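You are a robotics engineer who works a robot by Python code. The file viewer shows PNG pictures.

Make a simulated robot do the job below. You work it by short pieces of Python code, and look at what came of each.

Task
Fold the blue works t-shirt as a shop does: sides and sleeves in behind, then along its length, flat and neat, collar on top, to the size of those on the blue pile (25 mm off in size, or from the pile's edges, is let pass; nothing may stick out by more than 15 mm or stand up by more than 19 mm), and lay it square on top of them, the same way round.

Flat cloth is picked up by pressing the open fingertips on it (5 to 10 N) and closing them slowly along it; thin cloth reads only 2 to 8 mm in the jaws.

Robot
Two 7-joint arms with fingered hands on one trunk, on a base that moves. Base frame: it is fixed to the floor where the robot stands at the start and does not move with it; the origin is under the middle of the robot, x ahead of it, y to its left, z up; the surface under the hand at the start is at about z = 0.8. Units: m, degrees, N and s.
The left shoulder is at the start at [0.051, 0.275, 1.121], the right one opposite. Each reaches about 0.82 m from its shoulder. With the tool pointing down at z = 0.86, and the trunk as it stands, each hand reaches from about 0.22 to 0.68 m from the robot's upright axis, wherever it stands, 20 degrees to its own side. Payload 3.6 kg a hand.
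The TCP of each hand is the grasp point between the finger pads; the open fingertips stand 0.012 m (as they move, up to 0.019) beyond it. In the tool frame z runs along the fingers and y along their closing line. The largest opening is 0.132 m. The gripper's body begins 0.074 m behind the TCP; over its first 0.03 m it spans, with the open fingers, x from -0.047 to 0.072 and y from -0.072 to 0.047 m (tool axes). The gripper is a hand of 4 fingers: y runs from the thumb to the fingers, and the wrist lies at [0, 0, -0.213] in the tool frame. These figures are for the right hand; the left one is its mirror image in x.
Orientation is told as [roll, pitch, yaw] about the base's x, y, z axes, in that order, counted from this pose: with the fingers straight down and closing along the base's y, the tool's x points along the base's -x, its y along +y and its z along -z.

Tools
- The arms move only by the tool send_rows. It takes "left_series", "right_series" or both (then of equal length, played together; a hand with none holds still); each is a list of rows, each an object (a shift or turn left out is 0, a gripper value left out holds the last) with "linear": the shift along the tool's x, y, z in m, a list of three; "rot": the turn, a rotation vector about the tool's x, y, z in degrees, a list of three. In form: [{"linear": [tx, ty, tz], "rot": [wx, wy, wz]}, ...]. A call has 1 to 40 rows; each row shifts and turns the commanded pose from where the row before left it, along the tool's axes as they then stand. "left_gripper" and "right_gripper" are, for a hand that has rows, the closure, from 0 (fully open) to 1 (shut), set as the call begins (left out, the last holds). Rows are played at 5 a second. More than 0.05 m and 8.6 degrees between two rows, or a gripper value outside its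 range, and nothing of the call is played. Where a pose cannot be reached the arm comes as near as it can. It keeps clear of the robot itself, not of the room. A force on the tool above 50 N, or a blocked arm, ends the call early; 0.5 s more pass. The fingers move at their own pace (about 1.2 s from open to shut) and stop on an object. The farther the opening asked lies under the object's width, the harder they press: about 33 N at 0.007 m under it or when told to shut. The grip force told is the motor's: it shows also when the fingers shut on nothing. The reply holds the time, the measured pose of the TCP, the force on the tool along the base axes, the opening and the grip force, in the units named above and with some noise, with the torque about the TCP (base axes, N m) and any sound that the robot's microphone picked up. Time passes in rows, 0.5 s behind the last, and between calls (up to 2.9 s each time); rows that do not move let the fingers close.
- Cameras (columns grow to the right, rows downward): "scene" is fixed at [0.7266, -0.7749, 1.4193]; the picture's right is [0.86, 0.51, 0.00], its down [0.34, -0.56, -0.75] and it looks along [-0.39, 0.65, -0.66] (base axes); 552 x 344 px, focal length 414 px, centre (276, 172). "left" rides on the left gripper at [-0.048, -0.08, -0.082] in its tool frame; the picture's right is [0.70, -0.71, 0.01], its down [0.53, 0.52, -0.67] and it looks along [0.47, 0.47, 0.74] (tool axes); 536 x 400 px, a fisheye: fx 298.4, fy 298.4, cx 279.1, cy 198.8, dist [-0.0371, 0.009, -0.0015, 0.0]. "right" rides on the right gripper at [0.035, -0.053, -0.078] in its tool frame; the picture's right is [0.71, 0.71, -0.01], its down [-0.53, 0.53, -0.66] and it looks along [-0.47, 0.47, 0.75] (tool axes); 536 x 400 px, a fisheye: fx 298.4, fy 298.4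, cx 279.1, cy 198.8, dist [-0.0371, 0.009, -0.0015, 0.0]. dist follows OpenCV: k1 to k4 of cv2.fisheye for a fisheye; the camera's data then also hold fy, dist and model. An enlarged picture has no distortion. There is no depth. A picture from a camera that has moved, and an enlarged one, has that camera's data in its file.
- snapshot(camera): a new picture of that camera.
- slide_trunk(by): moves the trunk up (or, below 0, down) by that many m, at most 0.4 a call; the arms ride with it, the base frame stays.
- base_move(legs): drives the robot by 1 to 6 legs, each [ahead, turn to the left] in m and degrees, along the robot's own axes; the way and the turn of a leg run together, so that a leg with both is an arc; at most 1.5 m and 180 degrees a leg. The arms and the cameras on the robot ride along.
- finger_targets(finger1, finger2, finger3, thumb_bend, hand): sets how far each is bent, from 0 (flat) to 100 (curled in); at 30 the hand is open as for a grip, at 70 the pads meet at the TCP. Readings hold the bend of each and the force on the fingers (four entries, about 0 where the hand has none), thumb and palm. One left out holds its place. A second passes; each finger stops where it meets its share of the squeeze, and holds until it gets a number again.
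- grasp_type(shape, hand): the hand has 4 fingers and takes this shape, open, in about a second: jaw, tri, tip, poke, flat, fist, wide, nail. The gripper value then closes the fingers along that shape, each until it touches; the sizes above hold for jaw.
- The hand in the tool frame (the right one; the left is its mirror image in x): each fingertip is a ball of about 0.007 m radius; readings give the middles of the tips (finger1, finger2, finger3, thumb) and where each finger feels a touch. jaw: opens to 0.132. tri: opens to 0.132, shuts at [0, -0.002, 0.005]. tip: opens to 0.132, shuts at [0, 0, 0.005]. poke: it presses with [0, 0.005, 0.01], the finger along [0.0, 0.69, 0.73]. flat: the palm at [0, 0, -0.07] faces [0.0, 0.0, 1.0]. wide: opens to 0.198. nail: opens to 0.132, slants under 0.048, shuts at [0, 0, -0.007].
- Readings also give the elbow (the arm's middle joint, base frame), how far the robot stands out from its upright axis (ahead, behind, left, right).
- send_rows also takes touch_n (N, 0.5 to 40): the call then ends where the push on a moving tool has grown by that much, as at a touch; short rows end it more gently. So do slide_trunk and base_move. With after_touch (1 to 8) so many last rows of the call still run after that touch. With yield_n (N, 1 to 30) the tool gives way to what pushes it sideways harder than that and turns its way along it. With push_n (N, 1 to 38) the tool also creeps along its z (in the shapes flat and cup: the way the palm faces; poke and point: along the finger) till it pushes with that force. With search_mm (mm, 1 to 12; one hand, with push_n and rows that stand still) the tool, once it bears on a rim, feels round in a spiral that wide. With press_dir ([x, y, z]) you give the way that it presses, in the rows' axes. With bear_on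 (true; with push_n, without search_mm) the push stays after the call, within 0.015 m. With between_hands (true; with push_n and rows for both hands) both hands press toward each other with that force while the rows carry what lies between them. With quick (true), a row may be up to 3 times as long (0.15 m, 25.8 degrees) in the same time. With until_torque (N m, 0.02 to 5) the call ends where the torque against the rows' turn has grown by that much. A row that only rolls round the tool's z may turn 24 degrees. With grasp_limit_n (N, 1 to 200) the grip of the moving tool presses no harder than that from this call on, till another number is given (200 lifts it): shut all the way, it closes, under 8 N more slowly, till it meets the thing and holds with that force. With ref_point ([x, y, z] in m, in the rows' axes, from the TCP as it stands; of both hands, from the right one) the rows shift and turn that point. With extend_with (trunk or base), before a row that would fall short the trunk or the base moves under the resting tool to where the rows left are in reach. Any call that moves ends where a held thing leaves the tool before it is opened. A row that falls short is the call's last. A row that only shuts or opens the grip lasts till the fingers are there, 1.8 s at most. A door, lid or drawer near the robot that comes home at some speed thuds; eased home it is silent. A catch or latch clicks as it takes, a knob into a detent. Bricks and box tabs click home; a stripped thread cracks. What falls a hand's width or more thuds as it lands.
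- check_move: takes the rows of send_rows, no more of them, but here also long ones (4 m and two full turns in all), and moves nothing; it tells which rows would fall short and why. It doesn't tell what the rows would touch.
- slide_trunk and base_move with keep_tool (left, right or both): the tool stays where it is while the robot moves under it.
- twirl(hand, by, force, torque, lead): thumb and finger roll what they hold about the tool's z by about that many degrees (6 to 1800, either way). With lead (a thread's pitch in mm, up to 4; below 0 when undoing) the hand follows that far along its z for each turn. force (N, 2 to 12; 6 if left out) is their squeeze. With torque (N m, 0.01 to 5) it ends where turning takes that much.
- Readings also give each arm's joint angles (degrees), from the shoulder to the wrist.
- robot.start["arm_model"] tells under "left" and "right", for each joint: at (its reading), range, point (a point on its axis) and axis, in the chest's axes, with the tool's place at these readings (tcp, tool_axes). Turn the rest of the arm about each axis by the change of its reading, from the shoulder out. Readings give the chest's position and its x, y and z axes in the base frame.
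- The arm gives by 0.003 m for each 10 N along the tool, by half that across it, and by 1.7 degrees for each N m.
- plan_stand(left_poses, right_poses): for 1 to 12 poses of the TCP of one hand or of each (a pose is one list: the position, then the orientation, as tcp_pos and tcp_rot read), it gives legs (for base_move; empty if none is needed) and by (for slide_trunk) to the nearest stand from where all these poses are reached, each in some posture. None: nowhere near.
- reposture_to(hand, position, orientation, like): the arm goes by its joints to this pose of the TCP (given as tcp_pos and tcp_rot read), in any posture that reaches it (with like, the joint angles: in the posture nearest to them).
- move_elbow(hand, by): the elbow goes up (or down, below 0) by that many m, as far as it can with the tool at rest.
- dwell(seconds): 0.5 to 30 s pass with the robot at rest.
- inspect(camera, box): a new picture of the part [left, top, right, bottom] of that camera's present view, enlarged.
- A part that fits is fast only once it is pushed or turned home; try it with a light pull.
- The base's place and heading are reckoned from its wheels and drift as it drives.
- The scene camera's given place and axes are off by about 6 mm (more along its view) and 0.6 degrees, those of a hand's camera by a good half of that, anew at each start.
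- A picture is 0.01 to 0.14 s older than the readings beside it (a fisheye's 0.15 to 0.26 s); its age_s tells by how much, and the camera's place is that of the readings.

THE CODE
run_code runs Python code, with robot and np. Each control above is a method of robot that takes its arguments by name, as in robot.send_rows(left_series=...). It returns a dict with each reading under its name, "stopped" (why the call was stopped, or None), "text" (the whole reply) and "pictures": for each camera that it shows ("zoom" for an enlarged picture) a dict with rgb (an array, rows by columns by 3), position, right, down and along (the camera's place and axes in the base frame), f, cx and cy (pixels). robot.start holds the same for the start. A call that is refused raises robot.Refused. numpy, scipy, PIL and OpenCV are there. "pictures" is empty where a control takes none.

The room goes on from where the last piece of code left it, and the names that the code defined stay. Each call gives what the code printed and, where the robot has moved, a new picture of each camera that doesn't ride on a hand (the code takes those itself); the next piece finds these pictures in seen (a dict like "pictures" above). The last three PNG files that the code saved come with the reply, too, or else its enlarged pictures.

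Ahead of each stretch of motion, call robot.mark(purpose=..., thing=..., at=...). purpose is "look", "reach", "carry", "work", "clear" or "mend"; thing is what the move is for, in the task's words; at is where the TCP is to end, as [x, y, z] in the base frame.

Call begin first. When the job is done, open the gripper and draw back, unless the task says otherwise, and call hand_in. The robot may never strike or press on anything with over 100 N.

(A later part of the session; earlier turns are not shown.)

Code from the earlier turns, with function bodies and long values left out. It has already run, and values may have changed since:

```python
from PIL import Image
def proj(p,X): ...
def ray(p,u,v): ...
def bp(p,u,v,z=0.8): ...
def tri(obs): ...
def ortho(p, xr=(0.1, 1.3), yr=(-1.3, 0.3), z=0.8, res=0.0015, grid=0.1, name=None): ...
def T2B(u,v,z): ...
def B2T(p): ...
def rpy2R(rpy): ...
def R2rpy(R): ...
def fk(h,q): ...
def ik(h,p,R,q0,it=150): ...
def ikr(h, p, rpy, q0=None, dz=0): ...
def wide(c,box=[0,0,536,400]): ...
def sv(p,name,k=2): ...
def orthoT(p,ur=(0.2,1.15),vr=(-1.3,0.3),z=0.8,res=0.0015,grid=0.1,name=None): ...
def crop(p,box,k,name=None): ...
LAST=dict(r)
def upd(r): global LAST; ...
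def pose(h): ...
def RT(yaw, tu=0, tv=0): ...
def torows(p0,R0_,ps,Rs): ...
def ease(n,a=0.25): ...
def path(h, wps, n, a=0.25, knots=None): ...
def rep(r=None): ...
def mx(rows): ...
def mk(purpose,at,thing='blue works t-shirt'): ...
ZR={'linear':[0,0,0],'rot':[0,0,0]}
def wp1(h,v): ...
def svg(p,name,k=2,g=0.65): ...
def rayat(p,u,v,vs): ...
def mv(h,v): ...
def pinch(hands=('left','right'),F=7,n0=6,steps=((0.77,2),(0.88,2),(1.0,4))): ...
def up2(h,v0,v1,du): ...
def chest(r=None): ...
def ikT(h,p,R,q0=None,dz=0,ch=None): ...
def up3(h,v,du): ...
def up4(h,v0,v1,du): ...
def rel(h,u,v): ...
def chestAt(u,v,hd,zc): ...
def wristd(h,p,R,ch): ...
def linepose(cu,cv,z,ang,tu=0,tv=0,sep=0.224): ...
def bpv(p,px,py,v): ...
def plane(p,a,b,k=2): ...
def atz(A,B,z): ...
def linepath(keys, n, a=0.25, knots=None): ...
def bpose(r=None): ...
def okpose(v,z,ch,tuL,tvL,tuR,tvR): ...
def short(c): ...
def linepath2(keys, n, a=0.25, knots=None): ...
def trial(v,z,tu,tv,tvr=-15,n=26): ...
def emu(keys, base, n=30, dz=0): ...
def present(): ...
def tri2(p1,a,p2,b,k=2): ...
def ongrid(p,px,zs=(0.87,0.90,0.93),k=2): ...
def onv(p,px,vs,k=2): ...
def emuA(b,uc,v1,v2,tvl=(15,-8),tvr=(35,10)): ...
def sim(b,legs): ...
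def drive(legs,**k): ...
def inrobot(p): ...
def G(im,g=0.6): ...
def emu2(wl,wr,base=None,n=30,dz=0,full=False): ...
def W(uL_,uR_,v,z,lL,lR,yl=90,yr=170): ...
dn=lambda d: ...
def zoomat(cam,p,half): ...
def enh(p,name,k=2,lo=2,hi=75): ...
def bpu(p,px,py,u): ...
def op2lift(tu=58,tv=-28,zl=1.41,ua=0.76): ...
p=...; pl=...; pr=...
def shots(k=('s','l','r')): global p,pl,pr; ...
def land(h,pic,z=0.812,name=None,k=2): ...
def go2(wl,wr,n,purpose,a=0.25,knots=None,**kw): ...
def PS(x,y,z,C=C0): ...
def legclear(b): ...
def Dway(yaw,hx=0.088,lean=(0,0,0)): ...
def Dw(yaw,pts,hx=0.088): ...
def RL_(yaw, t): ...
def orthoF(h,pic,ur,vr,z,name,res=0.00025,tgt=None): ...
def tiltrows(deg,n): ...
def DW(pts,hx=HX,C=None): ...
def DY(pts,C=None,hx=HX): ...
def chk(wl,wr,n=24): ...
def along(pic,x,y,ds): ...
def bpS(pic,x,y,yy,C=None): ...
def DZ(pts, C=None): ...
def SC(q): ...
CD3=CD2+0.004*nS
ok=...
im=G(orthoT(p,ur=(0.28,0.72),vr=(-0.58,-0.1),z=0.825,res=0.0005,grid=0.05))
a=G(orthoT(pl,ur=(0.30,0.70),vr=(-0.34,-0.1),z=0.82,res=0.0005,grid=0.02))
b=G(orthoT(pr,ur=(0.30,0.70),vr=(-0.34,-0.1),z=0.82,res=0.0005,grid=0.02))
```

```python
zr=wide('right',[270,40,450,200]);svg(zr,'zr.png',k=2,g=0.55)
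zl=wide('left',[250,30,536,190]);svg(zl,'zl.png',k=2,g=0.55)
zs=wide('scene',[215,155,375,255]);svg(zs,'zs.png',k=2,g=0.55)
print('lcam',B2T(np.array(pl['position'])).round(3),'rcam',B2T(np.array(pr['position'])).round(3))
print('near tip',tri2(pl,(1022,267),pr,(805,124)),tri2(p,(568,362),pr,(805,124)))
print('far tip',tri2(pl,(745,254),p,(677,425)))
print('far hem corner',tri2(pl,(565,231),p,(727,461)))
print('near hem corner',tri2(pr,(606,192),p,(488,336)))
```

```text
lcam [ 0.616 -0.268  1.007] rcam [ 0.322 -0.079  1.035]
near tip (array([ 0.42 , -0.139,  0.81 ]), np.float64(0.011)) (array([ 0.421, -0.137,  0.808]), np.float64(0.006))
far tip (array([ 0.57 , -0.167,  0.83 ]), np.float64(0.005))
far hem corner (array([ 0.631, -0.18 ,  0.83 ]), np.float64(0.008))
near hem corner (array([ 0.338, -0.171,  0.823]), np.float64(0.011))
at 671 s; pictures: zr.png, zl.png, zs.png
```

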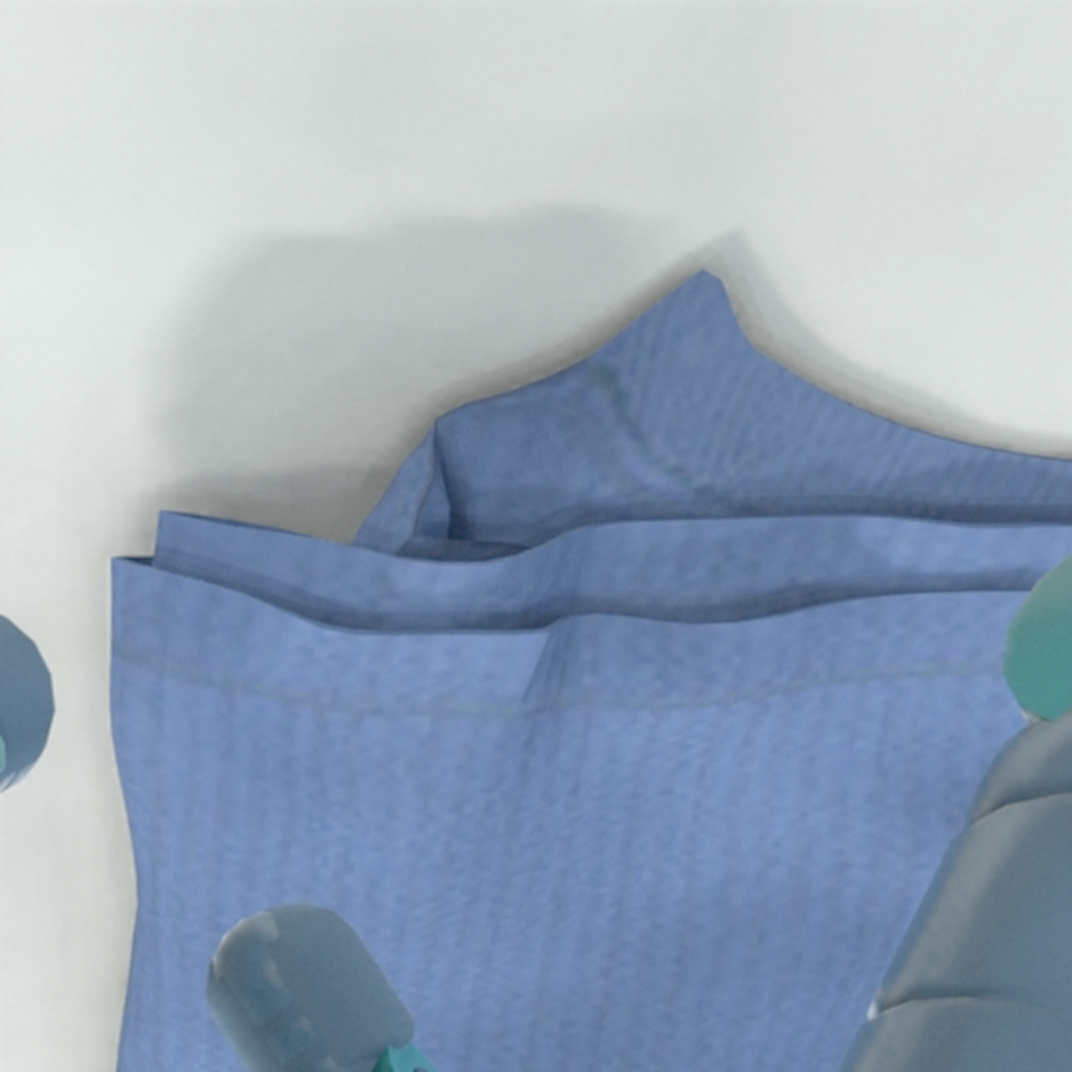

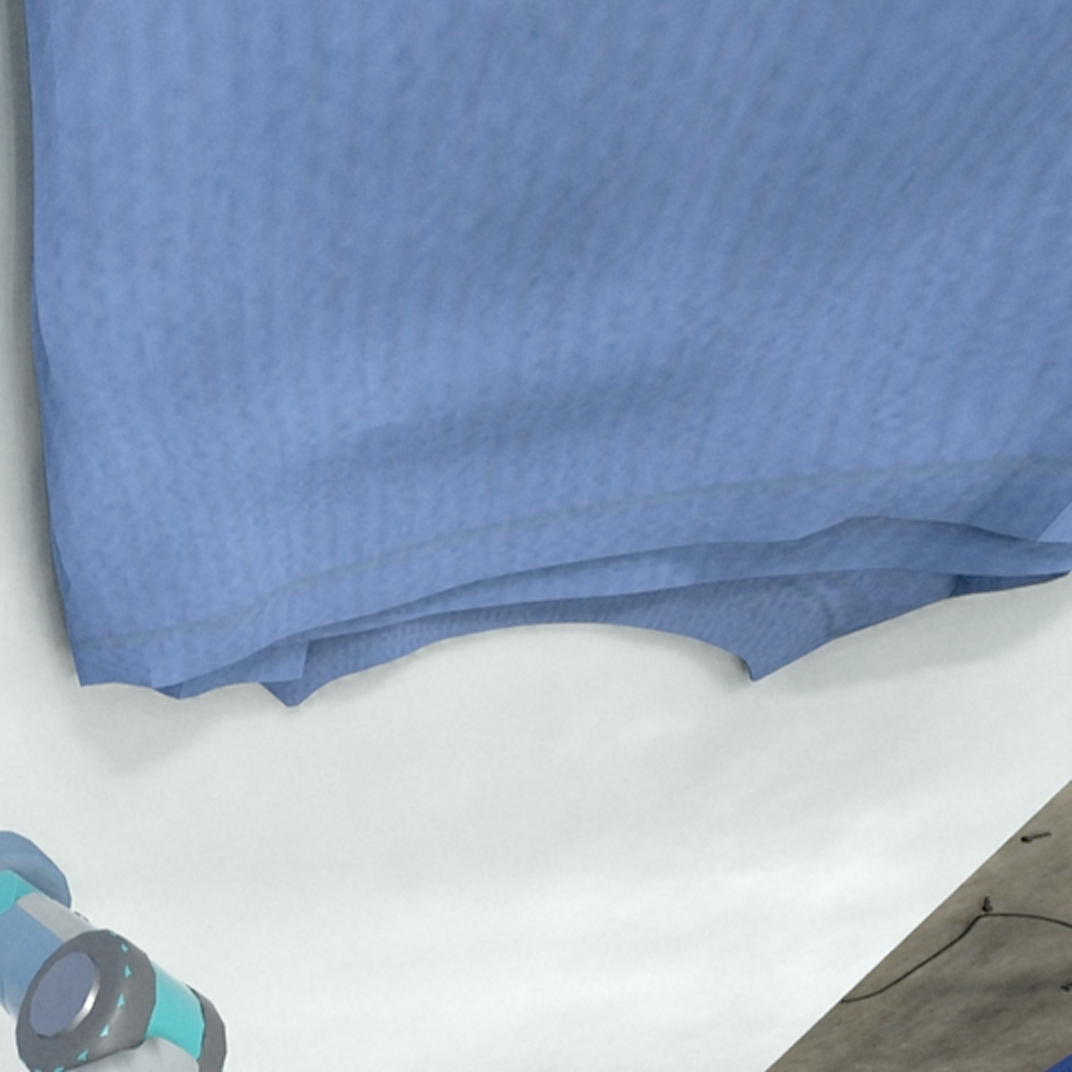

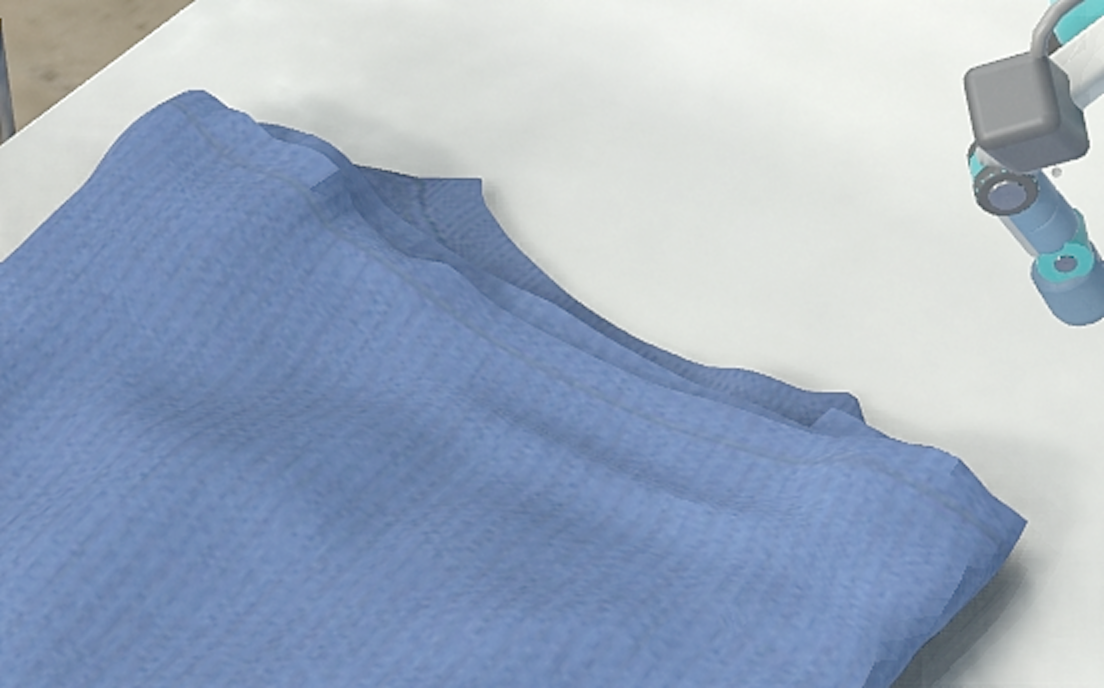

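```python
def wristd(h,P,R,b,zs=1.18):
    a=np.radians(b[2]);sg=1 if h=='left' else -1
    sh=np.array([b[0]+0.051*np.cos(a)-sg*0.275*np.sin(a),b[1]+0.051*np.sin(a)+sg*0.275*np.cos(a),zs])
    return np.linalg.norm(np.array(P)-0.213*B2T(R[:,2])-sh)
def LAY(pts,uc=0.698):
    # (v,z,tv,tul,tur)
    return ([((uc+0.104,v,z),RT(-35,tl,tv)) for v,z,tv,tl,tr in pts],[((uc-0.092,v,z+0.003),RT(215,tr,tv)) for v,z,tv,tl,tr in pts])
pts=[(-0.69,1.19,40,15,15),(-0.695,1.15,40,15,15),(-0.78,1.07,38,15,10),(-0.87,0.98,35,15,5),(-0.95,0.905,32,15,0),(-0.992,0.876,30,15,0),(-1.07,0.89,15,15,0)]
wl,wr=LAY(pts)
res=[]
for bv in np.arange(-1.05,-0.7,0.02):
    for hd in range(-45,10,3):
        b=(0.16,bv,hd)
        dl=[wristd('left',*w,b) for w in wl];dr=[wristd('right',*w,b) for w in wr]
        res.append((max(dl+dr),round(bv,2),hd,np.round(dl,2),np.round(dr,2)))
for r_ in sorted(res,key=lambda x:x[0])[:8]: print(np.round(r_[0],3),r_[1:])
print(LAST['chest'] if 'chest' in LAST else [k for k in LAST if 'chest' in k])
```

```text
0.616 (np.float64(-0.83), -39, array([0.46, 0.45, 0.47, 0.52, 0.57, 0.6 , 0.61]), array([0.62, 0.6 , 0.58, 0.57, 0.59, 0.59, 0.59]))
0.616 (np.float64(-0.85), -36, array([0.46, 0.45, 0.47, 0.52, 0.57, 0.6 , 0.61]), array([0.62, 0.6 , 0.57, 0.56, 0.57, 0.58, 0.57]))
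0.617 (np.float64(-0.81), -42, array([0.45, 0.44, 0.47, 0.52, 0.57, 0.6 , 0.62]), array([0.62, 0.61, 0.58, 0.58, 0.6 , 0.6 , 0.6 ]))
0.617 (np.float64(-0.87), -33, array([0.47, 0.46, 0.48, 0.52, 0.57, 0.6 , 0.61]), array([0.62, 0.6 , 0.57, 0.55, 0.56, 0.57, 0.56]))
0.619 (np.float64(-0.89), -30, array([0.47, 0.46, 0.48, 0.52, 0.57, 0.6 , 0.61]), array([0.62, 0.61, 0.57, 0.55, 0.55, 0.55, 0.55]))
0.62 (np.float64(-0.79), -45, array([0.45, 0.44, 0.46, 0.51, 0.57, 0.61, 0.62]), array([0.62, 0.61, 0.59, 0.59, 0.61, 0.62, 0.62]))
0.621 (np.float64(-0.91), -27, array([0.48, 0.47, 0.49, 0.52, 0.58, 0.6 , 0.61]), array([0.62, 0.61, 0.57, 0.54, 0.55, 0.54, 0.53]))
0.624 (np.float64(-0.83), -42, array([0.45, 0.43, 0.46, 0.5 , 0.56, 0.59, 0.6 ]), array([0.62, 0.61, 0.59, 0.58, 0.6 , 0.6 , 0.6 ]))
['chest position', 'chest axes']
at 671 s; pictures: none, as the robot has not moved
```

```python
pts=[(-0.69,1.20,55,12,15),(-0.695,1.15,55,12,15),(-0.78,1.07,46,15,10),(-0.87,0.98,38,18,5),(-0.95,0.905,32,18,0),(-0.992,0.876,30,18,0),(-1.06,0.885,10,18,0)]
wl,wr=LAY(pts)
for b in [(0.16,-0.89,-33),(0.16,-0.91,-30),(0.16,-0.87,-37)]:
    print(b,np.round([wristd('left',*w,b) for w in wl],3),np.round([wristd('right',*w,b) for w in wr],3))
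    print('   ',emu2([((0.72,-0.9,1.12),RT(-35,10,30))]+wl,[((0.55,-0.9,1.12),RT(215,10,30))]+wr,base=np.array(b),n=40,full=True))
print(LAST['chest position'])
```

```text
(0.16, -0.89, -33) [0.479 0.469 0.48  0.508 0.554 0.583 0.57 ] [0.61  0.598 0.571 0.559 0.567 0.567 0.561]
    right hand would fall short: row 7, 8, 9, 10, 11, 12, 13, 14, 15, 16, 17, 18, 19, 20, 21, 22, 23, 24, 25, 26 (row 7: the arm would meet the robot's body; short by 0.05 m and 5.0 degrees; another posture of the arm reaches the last pose; with extend_with the ro
(0.16, -0.91, -30) [0.485 0.475 0.484 0.51  0.555 0.583 0.57 ] [0.611 0.599 0.568 0.553 0.558 0.556 0.551]
    right hand would fall short: row 7, 8, 9, 10, 11, 12, 13, 14, 15, 16, 17, 18, 19, 20, 21, 22, 23, 24, 25 (row 7: the arm would meet the robot's body; short by 0.046 m and 4.0 degrees; another posture of the arm reaches the last pose; with extend_with the robot
(0.16, -0.87, -37) [0.47  0.46  0.471 0.501 0.549 0.578 0.566] [0.613 0.601 0.577 0.569 0.58  0.582 0.577]
    right hand would fall short: row 6, 7, 8, 9, 10, 11, 12, 13, 14, 15, 16, 17, 18, 19, 20, 21, 22, 23, 24, 25, 26, 27, 28, 29, 30, 31, 32, 33, 34, 35 (row 6: the arm would meet the robot's body; short by 0.006 m and 1.0 degrees; another posture of the arm reache
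[0.0094, -0.2405, 1.1584]
at 671 s; pictures: scene
```

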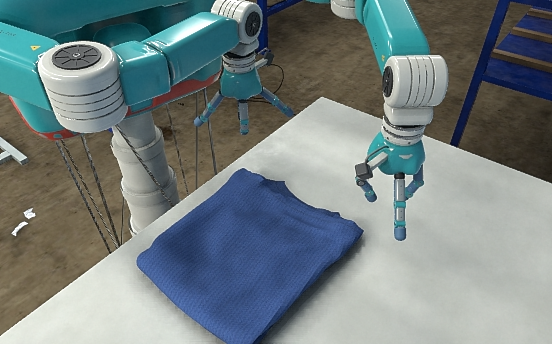

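```python
ptsA=[(-0.69,1.20,45,14,5),(-0.695,1.15,45,14,5),(-0.78,1.07,42,16,4),(-0.85,1.0,38,18,2)]
ptsB=[(-0.85,1.0,38,18,2),(-0.95,0.905,32,16,0),(-0.992,0.876,30,15,0),(-1.06,0.885,10,15,0)]
def tst(pts,b,dz=0):
    wl,wr=LAY(pts)
    a=np.radians(b[2]);f=np.array([np.cos(a),np.sin(a)]);l=np.array([-f[1],f[0]]);o=np.array(b[:2])
    ml=o+0.55*f+0.15*l;mr=o+0.40*f+0.0*l
    print(b,np.round([wristd('left',*w,b,1.18-dz) for w in wl],3),np.round([wristd('right',*w,b,1.18-dz) for w in wr],3))
    print('   ',emu2([((*ml,1.1),RT(-35,10,30))]+wl,[((*mr,1.1),RT(215,5,30))]+wr,base=np.array(b),n=30,dz=dz,full=True))
for b in [(0.15,-0.84,-18),(0.15,-0.81,-24),(0.15,-0.87,-14)]: tst(ptsA,b)
for b in [(0.16,-0.82,-42),(0.16,-0.85,-38),(0.16,-0.89,-32)]: tst(ptsB,b)
```

```text
(0.15, -0.84, -18) [0.566 0.555 0.578 0.606] [0.58  0.565 0.522 0.505]
    left hand would fall short: row 21, 27, 28, 29, 30 (row 21: the arm would meet the other arm; short by 0.012 m and 0.0 degrees; no clear posture reaches the last pose from here; it does with the base 0.1 m ahead and 0.0 to the left; it does with the tool turne | right hand would fall short: row 11, 12, 13, 14, 15, 16, 17, 18, 19, 20 (row 11: the arm would meet the other arm; short by 0.047 m and 2.0 degrees; another posture of the arm reaches the last pose; with extend_with the robot looks for a place from which the r
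(0.15, -0.81, -24) [0.551 0.541 0.567 0.597] [0.589 0.574 0.537 0.525]
    left hand would fall short: row 30 (row 30: the arm would meet the other arm; short by 0.01 m and 0.0 degrees; the last pose is in reach with the trunk moved by -0.05 m; with extend_with the robot looks for a place from which the rows are in reach) | right hand would fall short: row 11, 12, 13, 14, 15, 16, 17, 18, 19, 20, 21 (row 11: the arm would meet the robot's body; short by 0.041 m and 2.0 degrees; another posture of the arm reaches the last pose; with extend_with the robot looks for a place from whic
(0.15, -0.87, -14) [0.572 0.561 0.581 0.607] [0.581 0.565 0.517 0.496]
    left hand would fall short: row 28, 29, 30 (row 28: the arm is stretched; short by 0.009 m and 0.0 degrees; no clear posture reaches the last pose from here; it does with the base 0.1 m ahead and 0.0 to the left; it does with the tool turned by [-7.0, -9.0, -1 | right hand would fall short: row 10, 11, 12, 13, 14 (row 10: the arm would meet the other arm; short by 0.021 m and 1.0 degrees; another posture of the arm reaches the last pose; with extend_with the robot looks for a place from which the rows are in reach)
(0.16, -0.82, -42) [0.496 0.564 0.597 0.585] [0.591 0.598 0.604 0.598]
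    left hand would fall short: row 6, 22 (row 6: the arm would meet the robot's body; short by 0.002 m and 4.0 degrees; another posture of the arm reaches the last pose; with extend_with the robot looks for a place from which the rows are in reach) | right hand would fall short: row 11, 12, 13, 14, 15, 16, 17, 18, 19, 20, 21, 22, 23, 24, 25, 26, 27, 28 (row 11: the arm would meet the robot's body; short by 0.037 m and 1.0 degrees; no clear posture reaches the last pose from here; it does with the base 0.1 
(0.16, -0.85, -38) [0.495 0.562 0.594 0.582] [0.581 0.583 0.586 0.58 ]
    right hand would fall short: row 11, 12, 13, 14, 15, 16, 17, 18, 19, 20, 21, 22, 23, 24, 25, 26 (row 11: the arm would meet the robot's body; short by 0.028 m and 1.0 degrees; another posture of the arm reaches the last pose; with extend_with the robot looks f
(0.16, -0.89, -32) [0.5   0.563 0.593 0.582] [0.568 0.562 0.563 0.557]
    right hand would fall short: row 11, 12, 13, 14, 15 (row 11: the arm would meet the robot's body; short by 0.013 m and 0.0 degrees; another posture of the arm reaches the last pose; with extend_with the robot looks for a place from which the rows are in reach)
at 671 s; pictures: scene
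```

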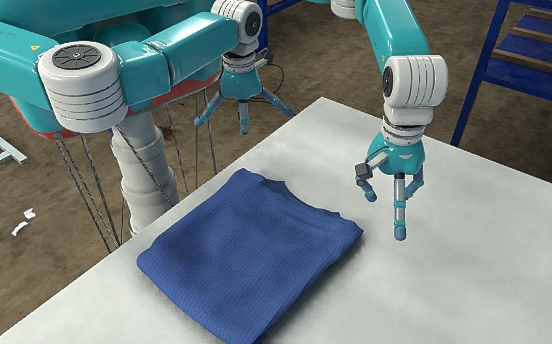

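```python
def LAY(pts,uc=0.698,yl=-35,yr=215):
    # (v,z,(tvl,tul),(tvr,tur))
    return ([((uc+0.104,v,z),RT(yl,l[1],l[0])) for v,z,l,r in pts],[((uc-0.092,v,z+0.003),RT(yr,r[1],r[0])) for v,z,l,r in pts])
def tst(pts,b,dz=0,n=30):
    wl,wr=LAY(pts)
    a=np.radians(b[2]);f=np.array([np.cos(a),np.sin(a)]);l=np.array([-f[1],f[0]]);o=np.array(b[:2])
    ml=o+0.58*f+0.18*l;mr=o+0.40*f+0.05*l
    print(b,np.round([wristd('left',*w,b,1.18-dz) for w in wl],3),np.round([wristd('right',*w,b,1.18-dz) for w in wr],3))
    print('   ',emu2([((*ml,1.1),RT(-35,10,10))]+wl,[((*mr,1.1),RT(215,10,35))]+wr,base=np.array(b),n=n,dz=dz,full=True))
ptsA=[(-0.69,1.20,(15,12),(50,18)),(-0.695,1.15,(15,12),(50,18)),(-0.78,1.07,(15,14),(47,16)),(-0.87,0.98,(15,17),(44,14))]
ptsB=[(-0.87,0.98,(15,17),(44,14)),(-0.95,0.905,(22,17),(40,12)),(-0.992,0.876,(26,17),(38,12)),(-1.06,0.885,(6,17),(20,12))]
for b in [(0.15,-0.87,-16),(0.15,-0.85,-20)]: tst(ptsA,b)
for b in [(0.165,-0.86,-34),(0.165,-0.84,-38),(0.165,-0.88,-31)]: tst(ptsB,b)
```

```text
(0.15, -0.87, -16) [0.546 0.529 0.531 0.558] [0.552 0.537 0.492 0.466]
    right hand would fall short: row 11, 12, 13, 14, 15, 16, 17 (row 11: the arm would meet the robot's body; short by 0.009 m and 1.0 degrees; another posture of the arm reaches the last pose; with extend_with the robot looks for a place from which the rows are i
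(0.15, -0.85, -20) [0.534 0.516 0.52  0.55 ] [0.556 0.542 0.5   0.479]
    right hand would fall short: row 11, 12, 13, 14, 15, 16, 17, 18 (row 11: the arm would meet the robot's body; short by 0.017 m and 1.0 degrees; another posture of the arm reaches the last pose; with extend_with the robot looks for a place from which the rows a
(0.165, -0.86, -34) [0.463 0.539 0.586 0.575] [0.526 0.531 0.535 0.519]
    OK
(0.165, -0.84, -38) [0.456 0.534 0.582 0.57 ] [0.539 0.547 0.553 0.538]
    OK
(0.165, -0.88, -31) [0.467 0.54  0.586 0.574] [0.519 0.52  0.522 0.506]
    OK
at 671 s; pictures: scene
```

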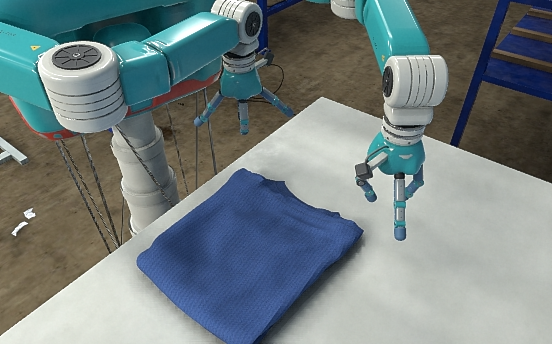

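```python
for b in [(0.15,-0.87,-10),(0.15,-0.85,-13)]: tst(ptsA,b)
tst(ptsA,(0.15,-0.86,-14),dz=-0.06)
dN=np.array([-np.sin(np.radians(35)),np.cos(np.radians(35))]);dF=dN*[-1,1]
PN=np.array([0.392,-0.203]);PF=np.array([0.588,-0.208])
RF=RL_(-35,-16);RN=RL_(215,16)
print(B2T(RF[:,2]).round(2),B2T(RN[:,2]).round(2))
wl=[((*(PF+0.03*dF),0.875),RF),((*(PF+0.026*dF),0.815),RF),((*PF,0.815),RF),((0.588,-0.25,0.95),RT(-35,0,-5)),((0.59,-0.31,1.1),RT(-35,5,10)),((0.59,-0.31,1.2),RT(-35,10,15))]
wr=[((*(PN+0.03*dN),0.88),RN),((*(PN+0.026*dN),0.82),RN),((*PN,0.82),RN),((0.392,-0.245,0.953),RT(215,5,0)),((0.394,-0.305,1.103),RT(215,8,25)),((0.394,-0.305,1.203),RT(215,12,45))]
print(short(robot.check_move(left_series=path('left',wl,40,a=0.01,knots=np.linspace(0,1,7)),right_series=path('right',wr,40,a=0.01,knots=np.linspace(0,1,7)))))
```

```text
(0.15, -0.87, -10) [0.573 0.557 0.56  0.587] [0.53  0.515 0.466 0.439]
    OK
(0.15, -0.85, -13) [0.564 0.548 0.554 0.583] [0.53  0.515 0.471 0.447]
    OK
(0.15, -0.86, -14) [0.536 0.525 0.538 0.576] [0.525 0.516 0.479 0.465]
    OK
[-0.15 -0.22 -0.96] [ 0.16 -0.23 -0.96]
left hand would fall short: row 38, 39, 40 (row 38: the arm would meet the robot's body; short by 0.009 m and 1.0 degrees; the last pose is in reach with the trunk moved by 0.05 m; with extend_with the robot looks for a place from which the rows are in reach) | right hand would fall short: row 1, 2, 3, 4, 5, 6, 7, 8, 9, 10, 11, 12, 40 (row 1: the arm would meet the robot's body; short by 0.008 m and 2.0 degrees; another posture of the arm reaches the last pose; with extend_with the robot looks for a place from which
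at 671 s; pictures: scene
```

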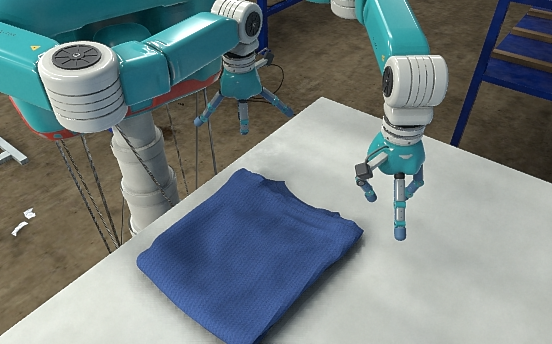

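```python
print(sim(bpose(),[[0.0,9]]),sim(bpose(),[[0.01,11]]))
wl=[((*(PF+0.032*dF),0.875),RF),((*(PF+0.029*dF),0.815),RF),((*PF,0.815),RF),((0.588,-0.22,0.95),RT(-35,0,-5)),((0.59,-0.22,1.1),RT(-35,5,10)),((0.59,-0.22,1.2),RT(-35,10,15))]
wr=[((*(PN+0.032*dN),0.88),RN),((*(PN+0.029*dN),0.82),RN),((*PN,0.82),RN),((0.392,-0.215,0.953),RT(215,5,0)),((0.394,-0.215,1.103),RT(215,8,25)),((0.394,-0.215,1.203),RT(215,12,45))]
for b in (sim(bpose(),[[0.0,9]])[0],sim(bpose(),[[0.01,12]])[0]):
    print(b,emu2(wl,wr,base=np.array(b),n=40,full=True))
```

```text
[(np.float64(0.038), np.float64(-0.246), np.float64(-4.1))] [(np.float64(0.048), np.float64(-0.249), np.float64(-2.1))]
(np.float64(0.038), np.float64(-0.246), np.float64(-4.1)) OK
(np.float64(0.049), np.float64(-0.25), np.float64(-1.1)) OK
at 671 s; pictures: scene
```

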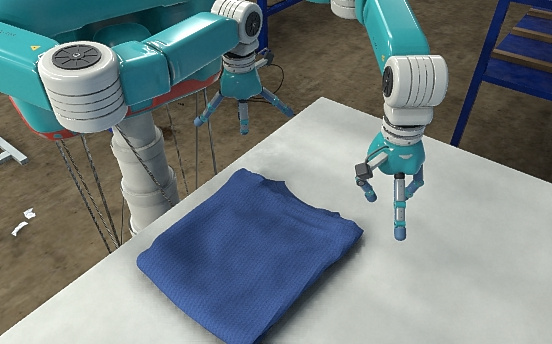

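```python
mk('reach',(*(PF+0.032*dF),0.868))
drive([[0.005,10]])
ok=go2([((*(PF+0.036*dF),0.868),RF)],[((*(PN+0.036*dN),0.872),RN)],9,'reach',left_gripper=0.56,right_gripper=0.56)
if ok:
    shots(())
    tl=((*(PF+0.029*dF),0.818),RF);tr=((*(PN+0.029*dN),0.822),RN)
    orthoF('left',pl,(0.50,0.70),(-0.30,-0.08),0.818,'o2.png',tgt=tl)
    orthoF('right',pr,(0.29,0.49),(-0.30,-0.08),0.818,'o3.png',tgt=tr)
    zs=wide('scene',[200,130,400,270]);svg(zs,'zs.png',k=2,g=0.55)
```

```text
673.0 None (np.float64(0.0356), np.float64(-0.2451), np.float64(-2.8)) 0.0304 0.0289
9 [(0.018, 2.8), (0.015, 4.1)] OK
t 675.2 stopped None
left [ 0.6092 -0.1789  0.8684] rot [-15.9, 0.2, -41.0] F [-0.1 -0.1  0. ] open 0.0585 grip 0.1 q [ 82.  24. -80.  46. -74.  78. -86.]
right [ 0.3712 -0.1734  0.8711] rot [16.0, 0.2, -153.3] F [0.2 0.1 0.2] open 0.0566 grip 0.1 q [  90.   -3.  -84.   82. -102.   94.  -24.]
at 675 s; pictures: scene, o2.png, o3.png, zs.png
```

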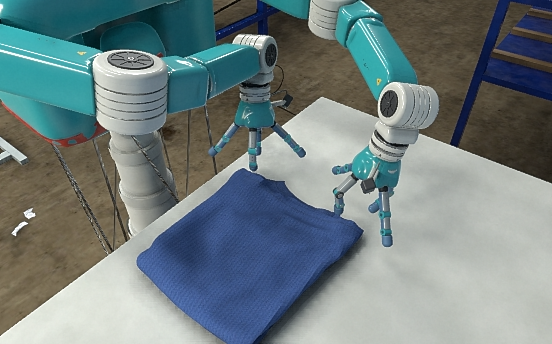

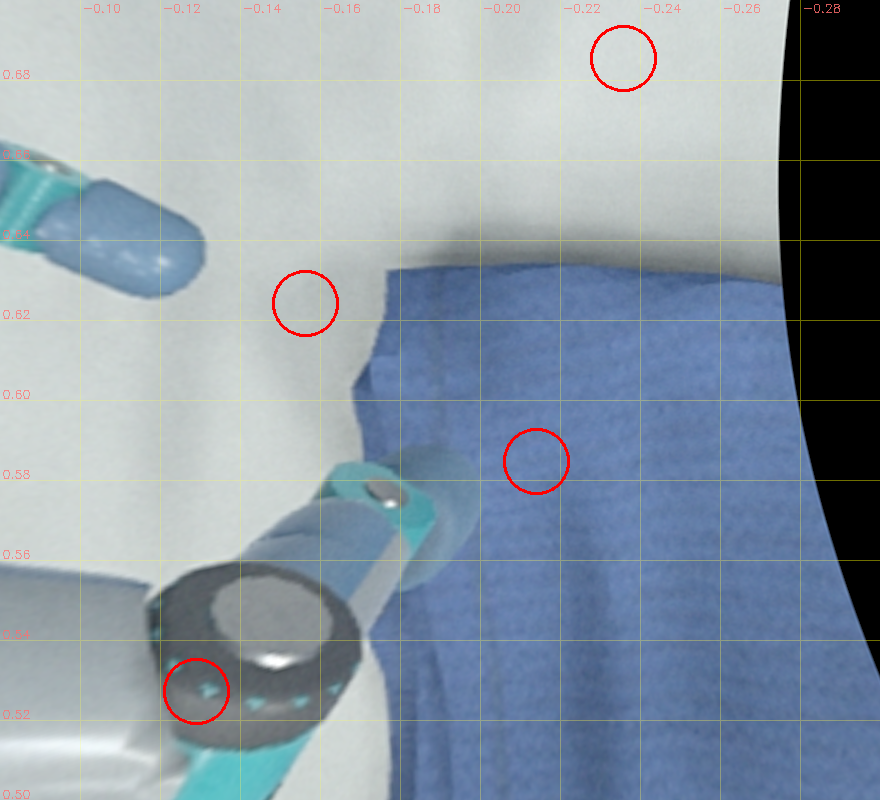

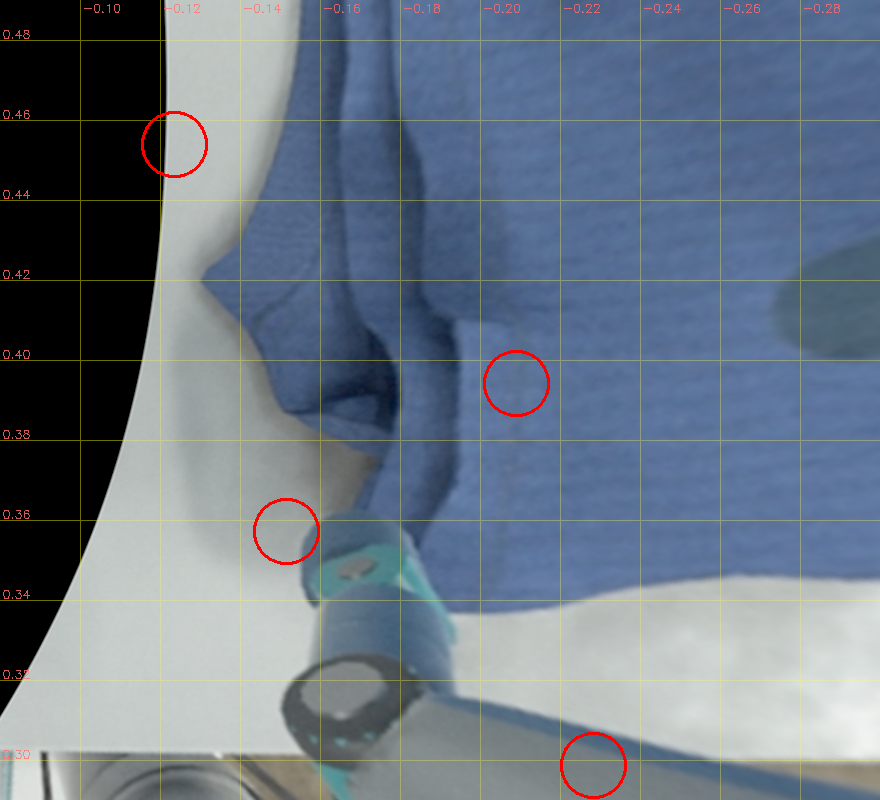

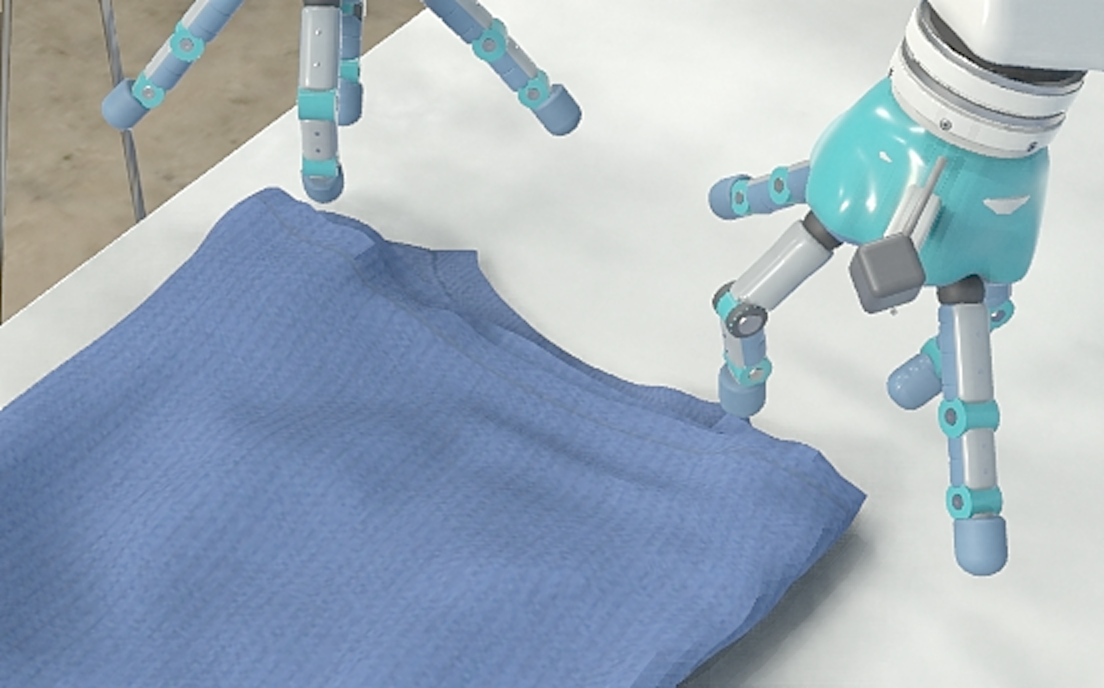

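```python
PN=np.array([0.392,-0.205]);PF=np.array([0.587,-0.210])
ok=go2([((*(PF+0.033*dF),0.833),RF)],[((*(PN+0.033*dN),0.837),RN)],5,'reach')
if ok:
    r=upd(robot.send_rows(left_series=[ZR]*8,right_series=[ZR]*8,push_n=8));rep()
    print(LAST['left_finger forces'],LAST['right_finger forces'])
    shots(('l','r'))
```

```text
5 [(0.009, 0.0), (0.009, 0.0)] OK
t 676.8 stopped None
left [ 0.6057 -0.1833  0.8329] rot [-15.9, 0.2, -41.0] F [-0.1 -0.1  0. ] open 0.0585 grip 0.0 q [ 79.  20. -80.  42. -75.  75. -88.]
right [ 0.3728 -0.1776  0.8375] rot [16.0, 0.2, -153.2] F [0.2 0.  0.2] open 0.0566 grip 0.0 q [  88.   -4.  -88.   80. -105.   90.  -24.]
t 678.9 stopped None
left [ 0.6043 -0.1863  0.8191] rot [-15.3, 0.0, -41.0] F [1.  1.1 8.5] open 0.0581 grip 0.0 q [ 78.  19. -81.  40. -76.  74. -89.]
right [ 0.3749 -0.1805  0.823 ] rot [15.4, 0.0, -153.2] F [-0.   1.6  7.5] open 0.0574 grip 0.1 q [  86.   -4.  -89.   79. -105.   89.  -25.]
[0.0, 8.2, 0.0, 0.1, 0.0, 0.1] [0.0, 0.0, 0.0, 0.0, 7.0, 0.0]
at 679 s; pictures: scene, l.png, r.png
```

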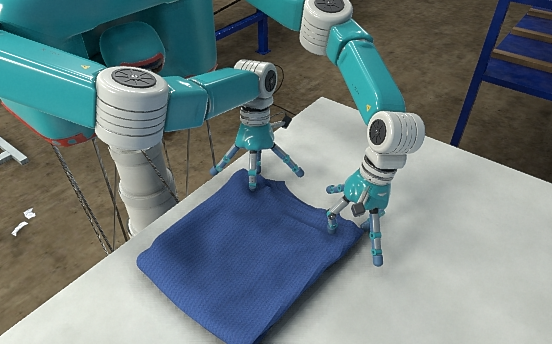

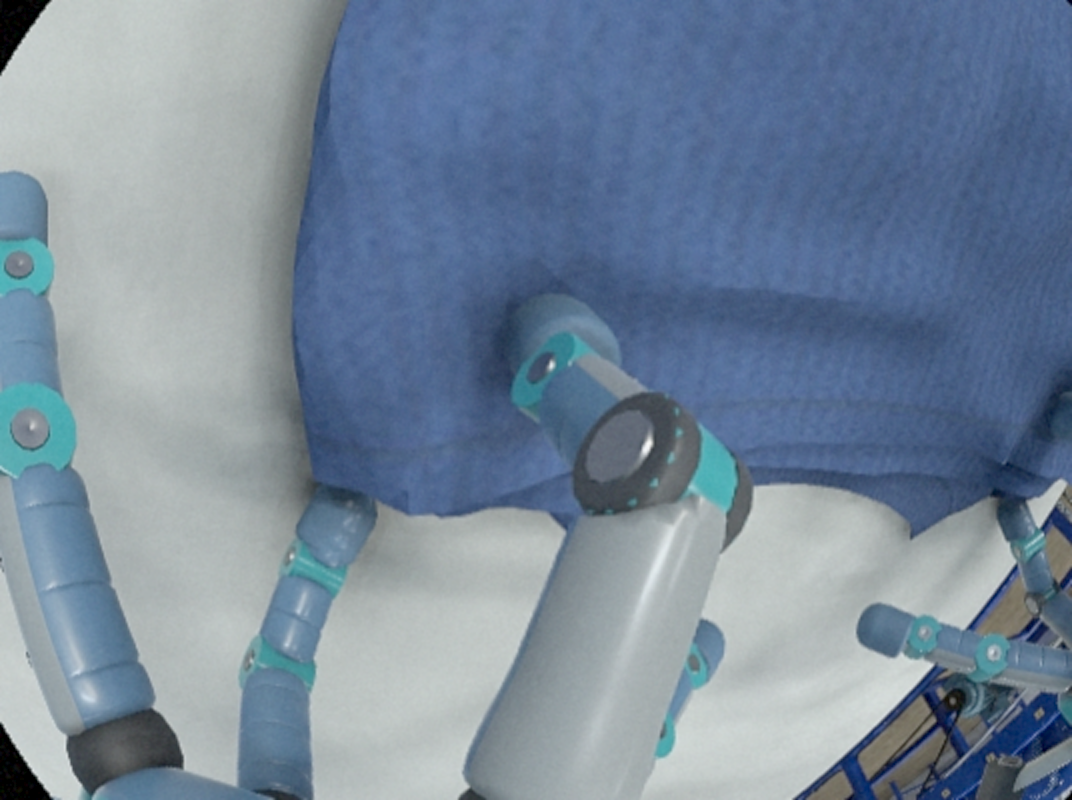

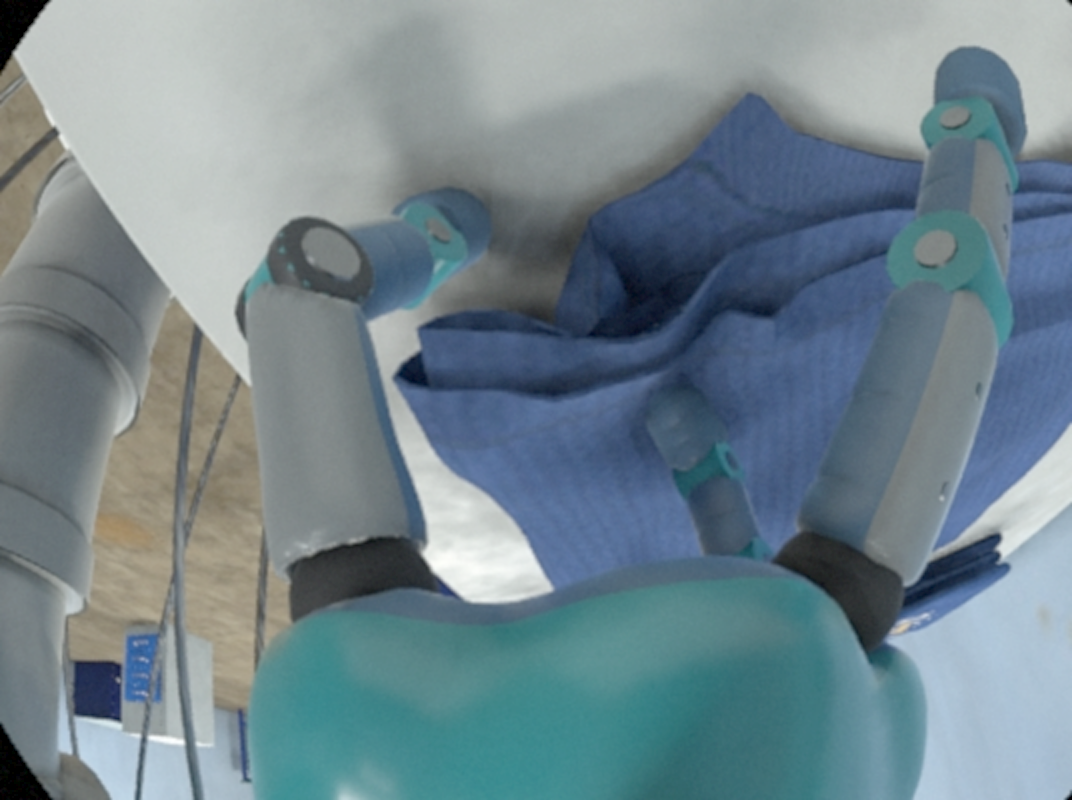

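```python
mk('reach',(*PF,0.815))
def cstep(g,n=2,d=0.00525,F=8):
    upd(robot.send_rows(left_series=[{'linear':[0,-d/n,0],'rot':[0,0,0]}]*n,right_series=[{'linear':[0,d/n,0],'rot':[0,0,0]}]*n,left_gripper=g,right_gripper=g,push_n=F))
    print(g,LAST['left_opening'],LAST['right_opening'],LAST['left_finger forces'],LAST['right_finger forces'],B2T(np.array(LAST['left_tcp_pos'])).round(3),B2T(np.array(LAST['right_tcp_pos'])).round(3))
for g in (0.64,0.72,0.80): cstep(g)
shots(('l','r'))
```

```text
0.64 0.0346 0.0783 [0.1, 0.1, 0.0, 0.0, 0.1, 0.1] [0.0, 0.0, 0.0, 0.0, 2.3, 0.1] [ 0.599 -0.191  0.817] [ 0.378 -0.186  0.822]
0.72 0.0372 0.0346 [0.0, 0.1, 0.0, 0.0, 0.1, 0.0] [0.0, 0.0, 0.1, 0.1, 0.1, 0.0] [ 0.597 -0.195  0.818] [ 0.381 -0.19   0.823]
0.8 0.0247 0.0194 [0.0, 0.1, 0.1, 0.0, 0.1, 0.1] [0.0, 0.1, 0.1, 0.0, 0.0, 0.1] [ 0.593 -0.201  0.814] [ 0.385 -0.195  0.819]
at 683 s; pictures: scene, l.png, r.png
```

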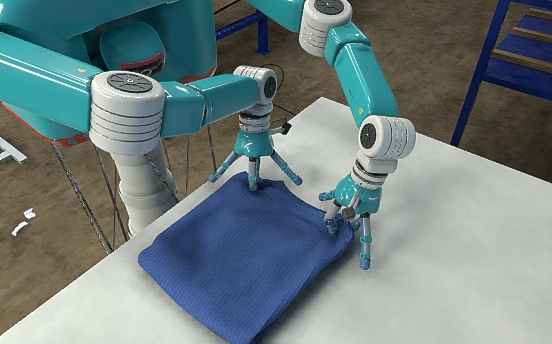

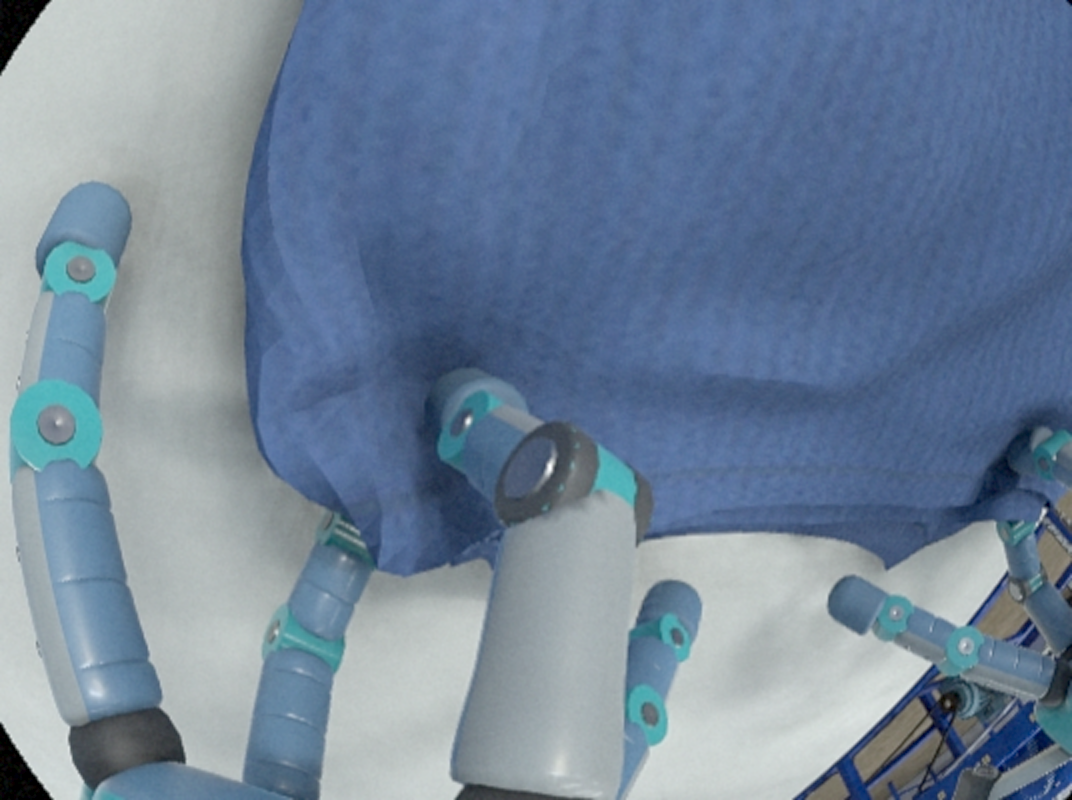

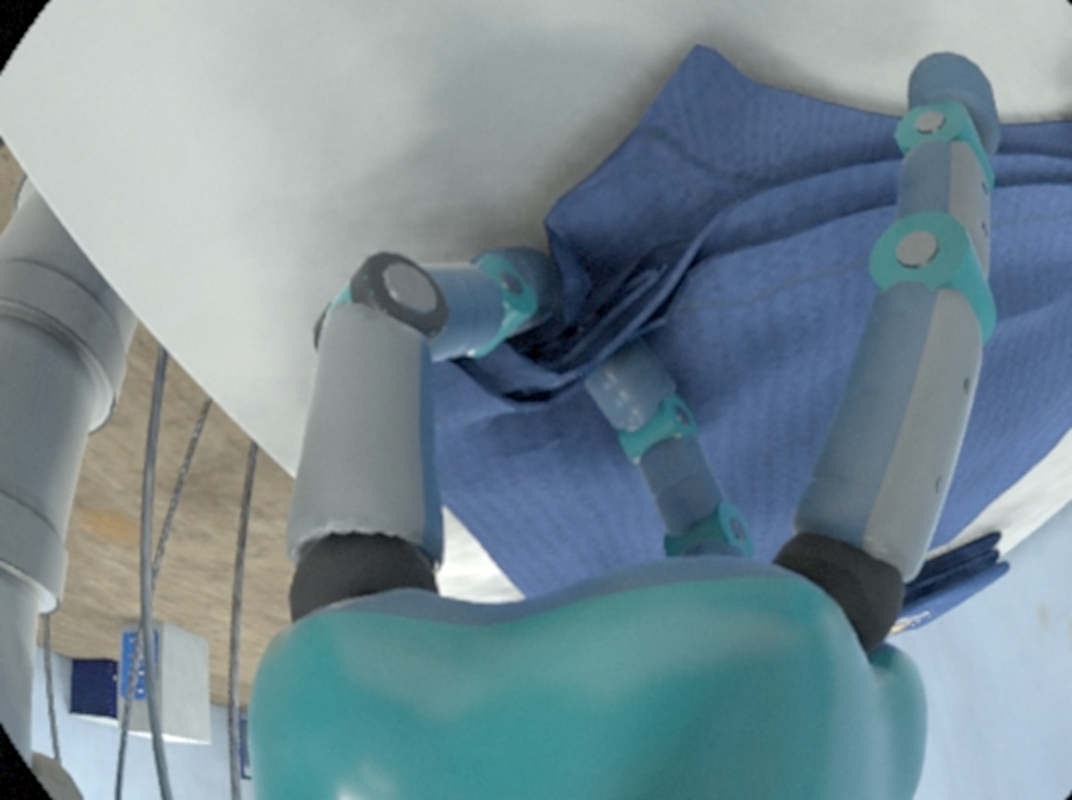

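```python
upd(robot.send_rows(left_series=[ZR]*5,right_series=[ZR]*5,push_n=6));rep();print(LAST['left_finger forces'],LAST['right_finger forces'],LAST['left_opening'],LAST['right_opening'])
cstep(0.88,2,0.004,6)
cstep(1.0,4,0.004,6);rep()
shots(('l','r'))
```

```text
t 684.6 stopped None
left [ 0.5939 -0.2011  0.8133] rot [-16.0, 0.1, -41.0] F [0.9 0.5 4.9] open 0.0167 grip 0.5 q [ 78.  18. -81.  42. -76.  73. -87.]
right [ 0.3846 -0.1948  0.8173] rot [15.9, -0.1, -153.1] F [0.  1.4 6.7] open 0.0194 grip 1.0 q [  85.   -2.  -90.   80. -106.   88.  -26.]
[0.0, 0.2, 0.0, 0.1, 0.0, 0.1] [0.0, 0.1, 0.0, 0.0, 3.2, 0.0] 0.0167 0.0194
0.88 0.0141 0.0156 [0.0, 0.1, 0.0, 0.0, 0.0, 0.1] [0.1, 0.0, 0.0, 0.0, 0.0, 0.1] [ 0.591 -0.204  0.814] [ 0.387 -0.199  0.817]
1.0 0.0141 0.0129 [0.1, 0.1, 0.0, 0.1, 0.0, 0.0] [0.0, 0.0, 0.1, 0.0, 0.0, 0.1] [ 0.589 -0.207  0.813] [ 0.389 -0.202  0.817]
t 687.0 stopped None
left [ 0.5887 -0.2074  0.8131] rot [-16.0, 0.1, -41.0] F [0.8 0.3 4.6] open 0.0141 grip 32.9 q [ 78.  18. -81.  44. -76.  72. -85.]
right [ 0.3892 -0.2022  0.817 ] rot [15.9, -0.2, -153.1] F [-0.2  1.3  4.4] open 0.0129 grip 33.8 q [  85.   -0.  -91.   81. -106.   88.  -26.]
at 687 s; pictures: scene, l.png, r.png
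```

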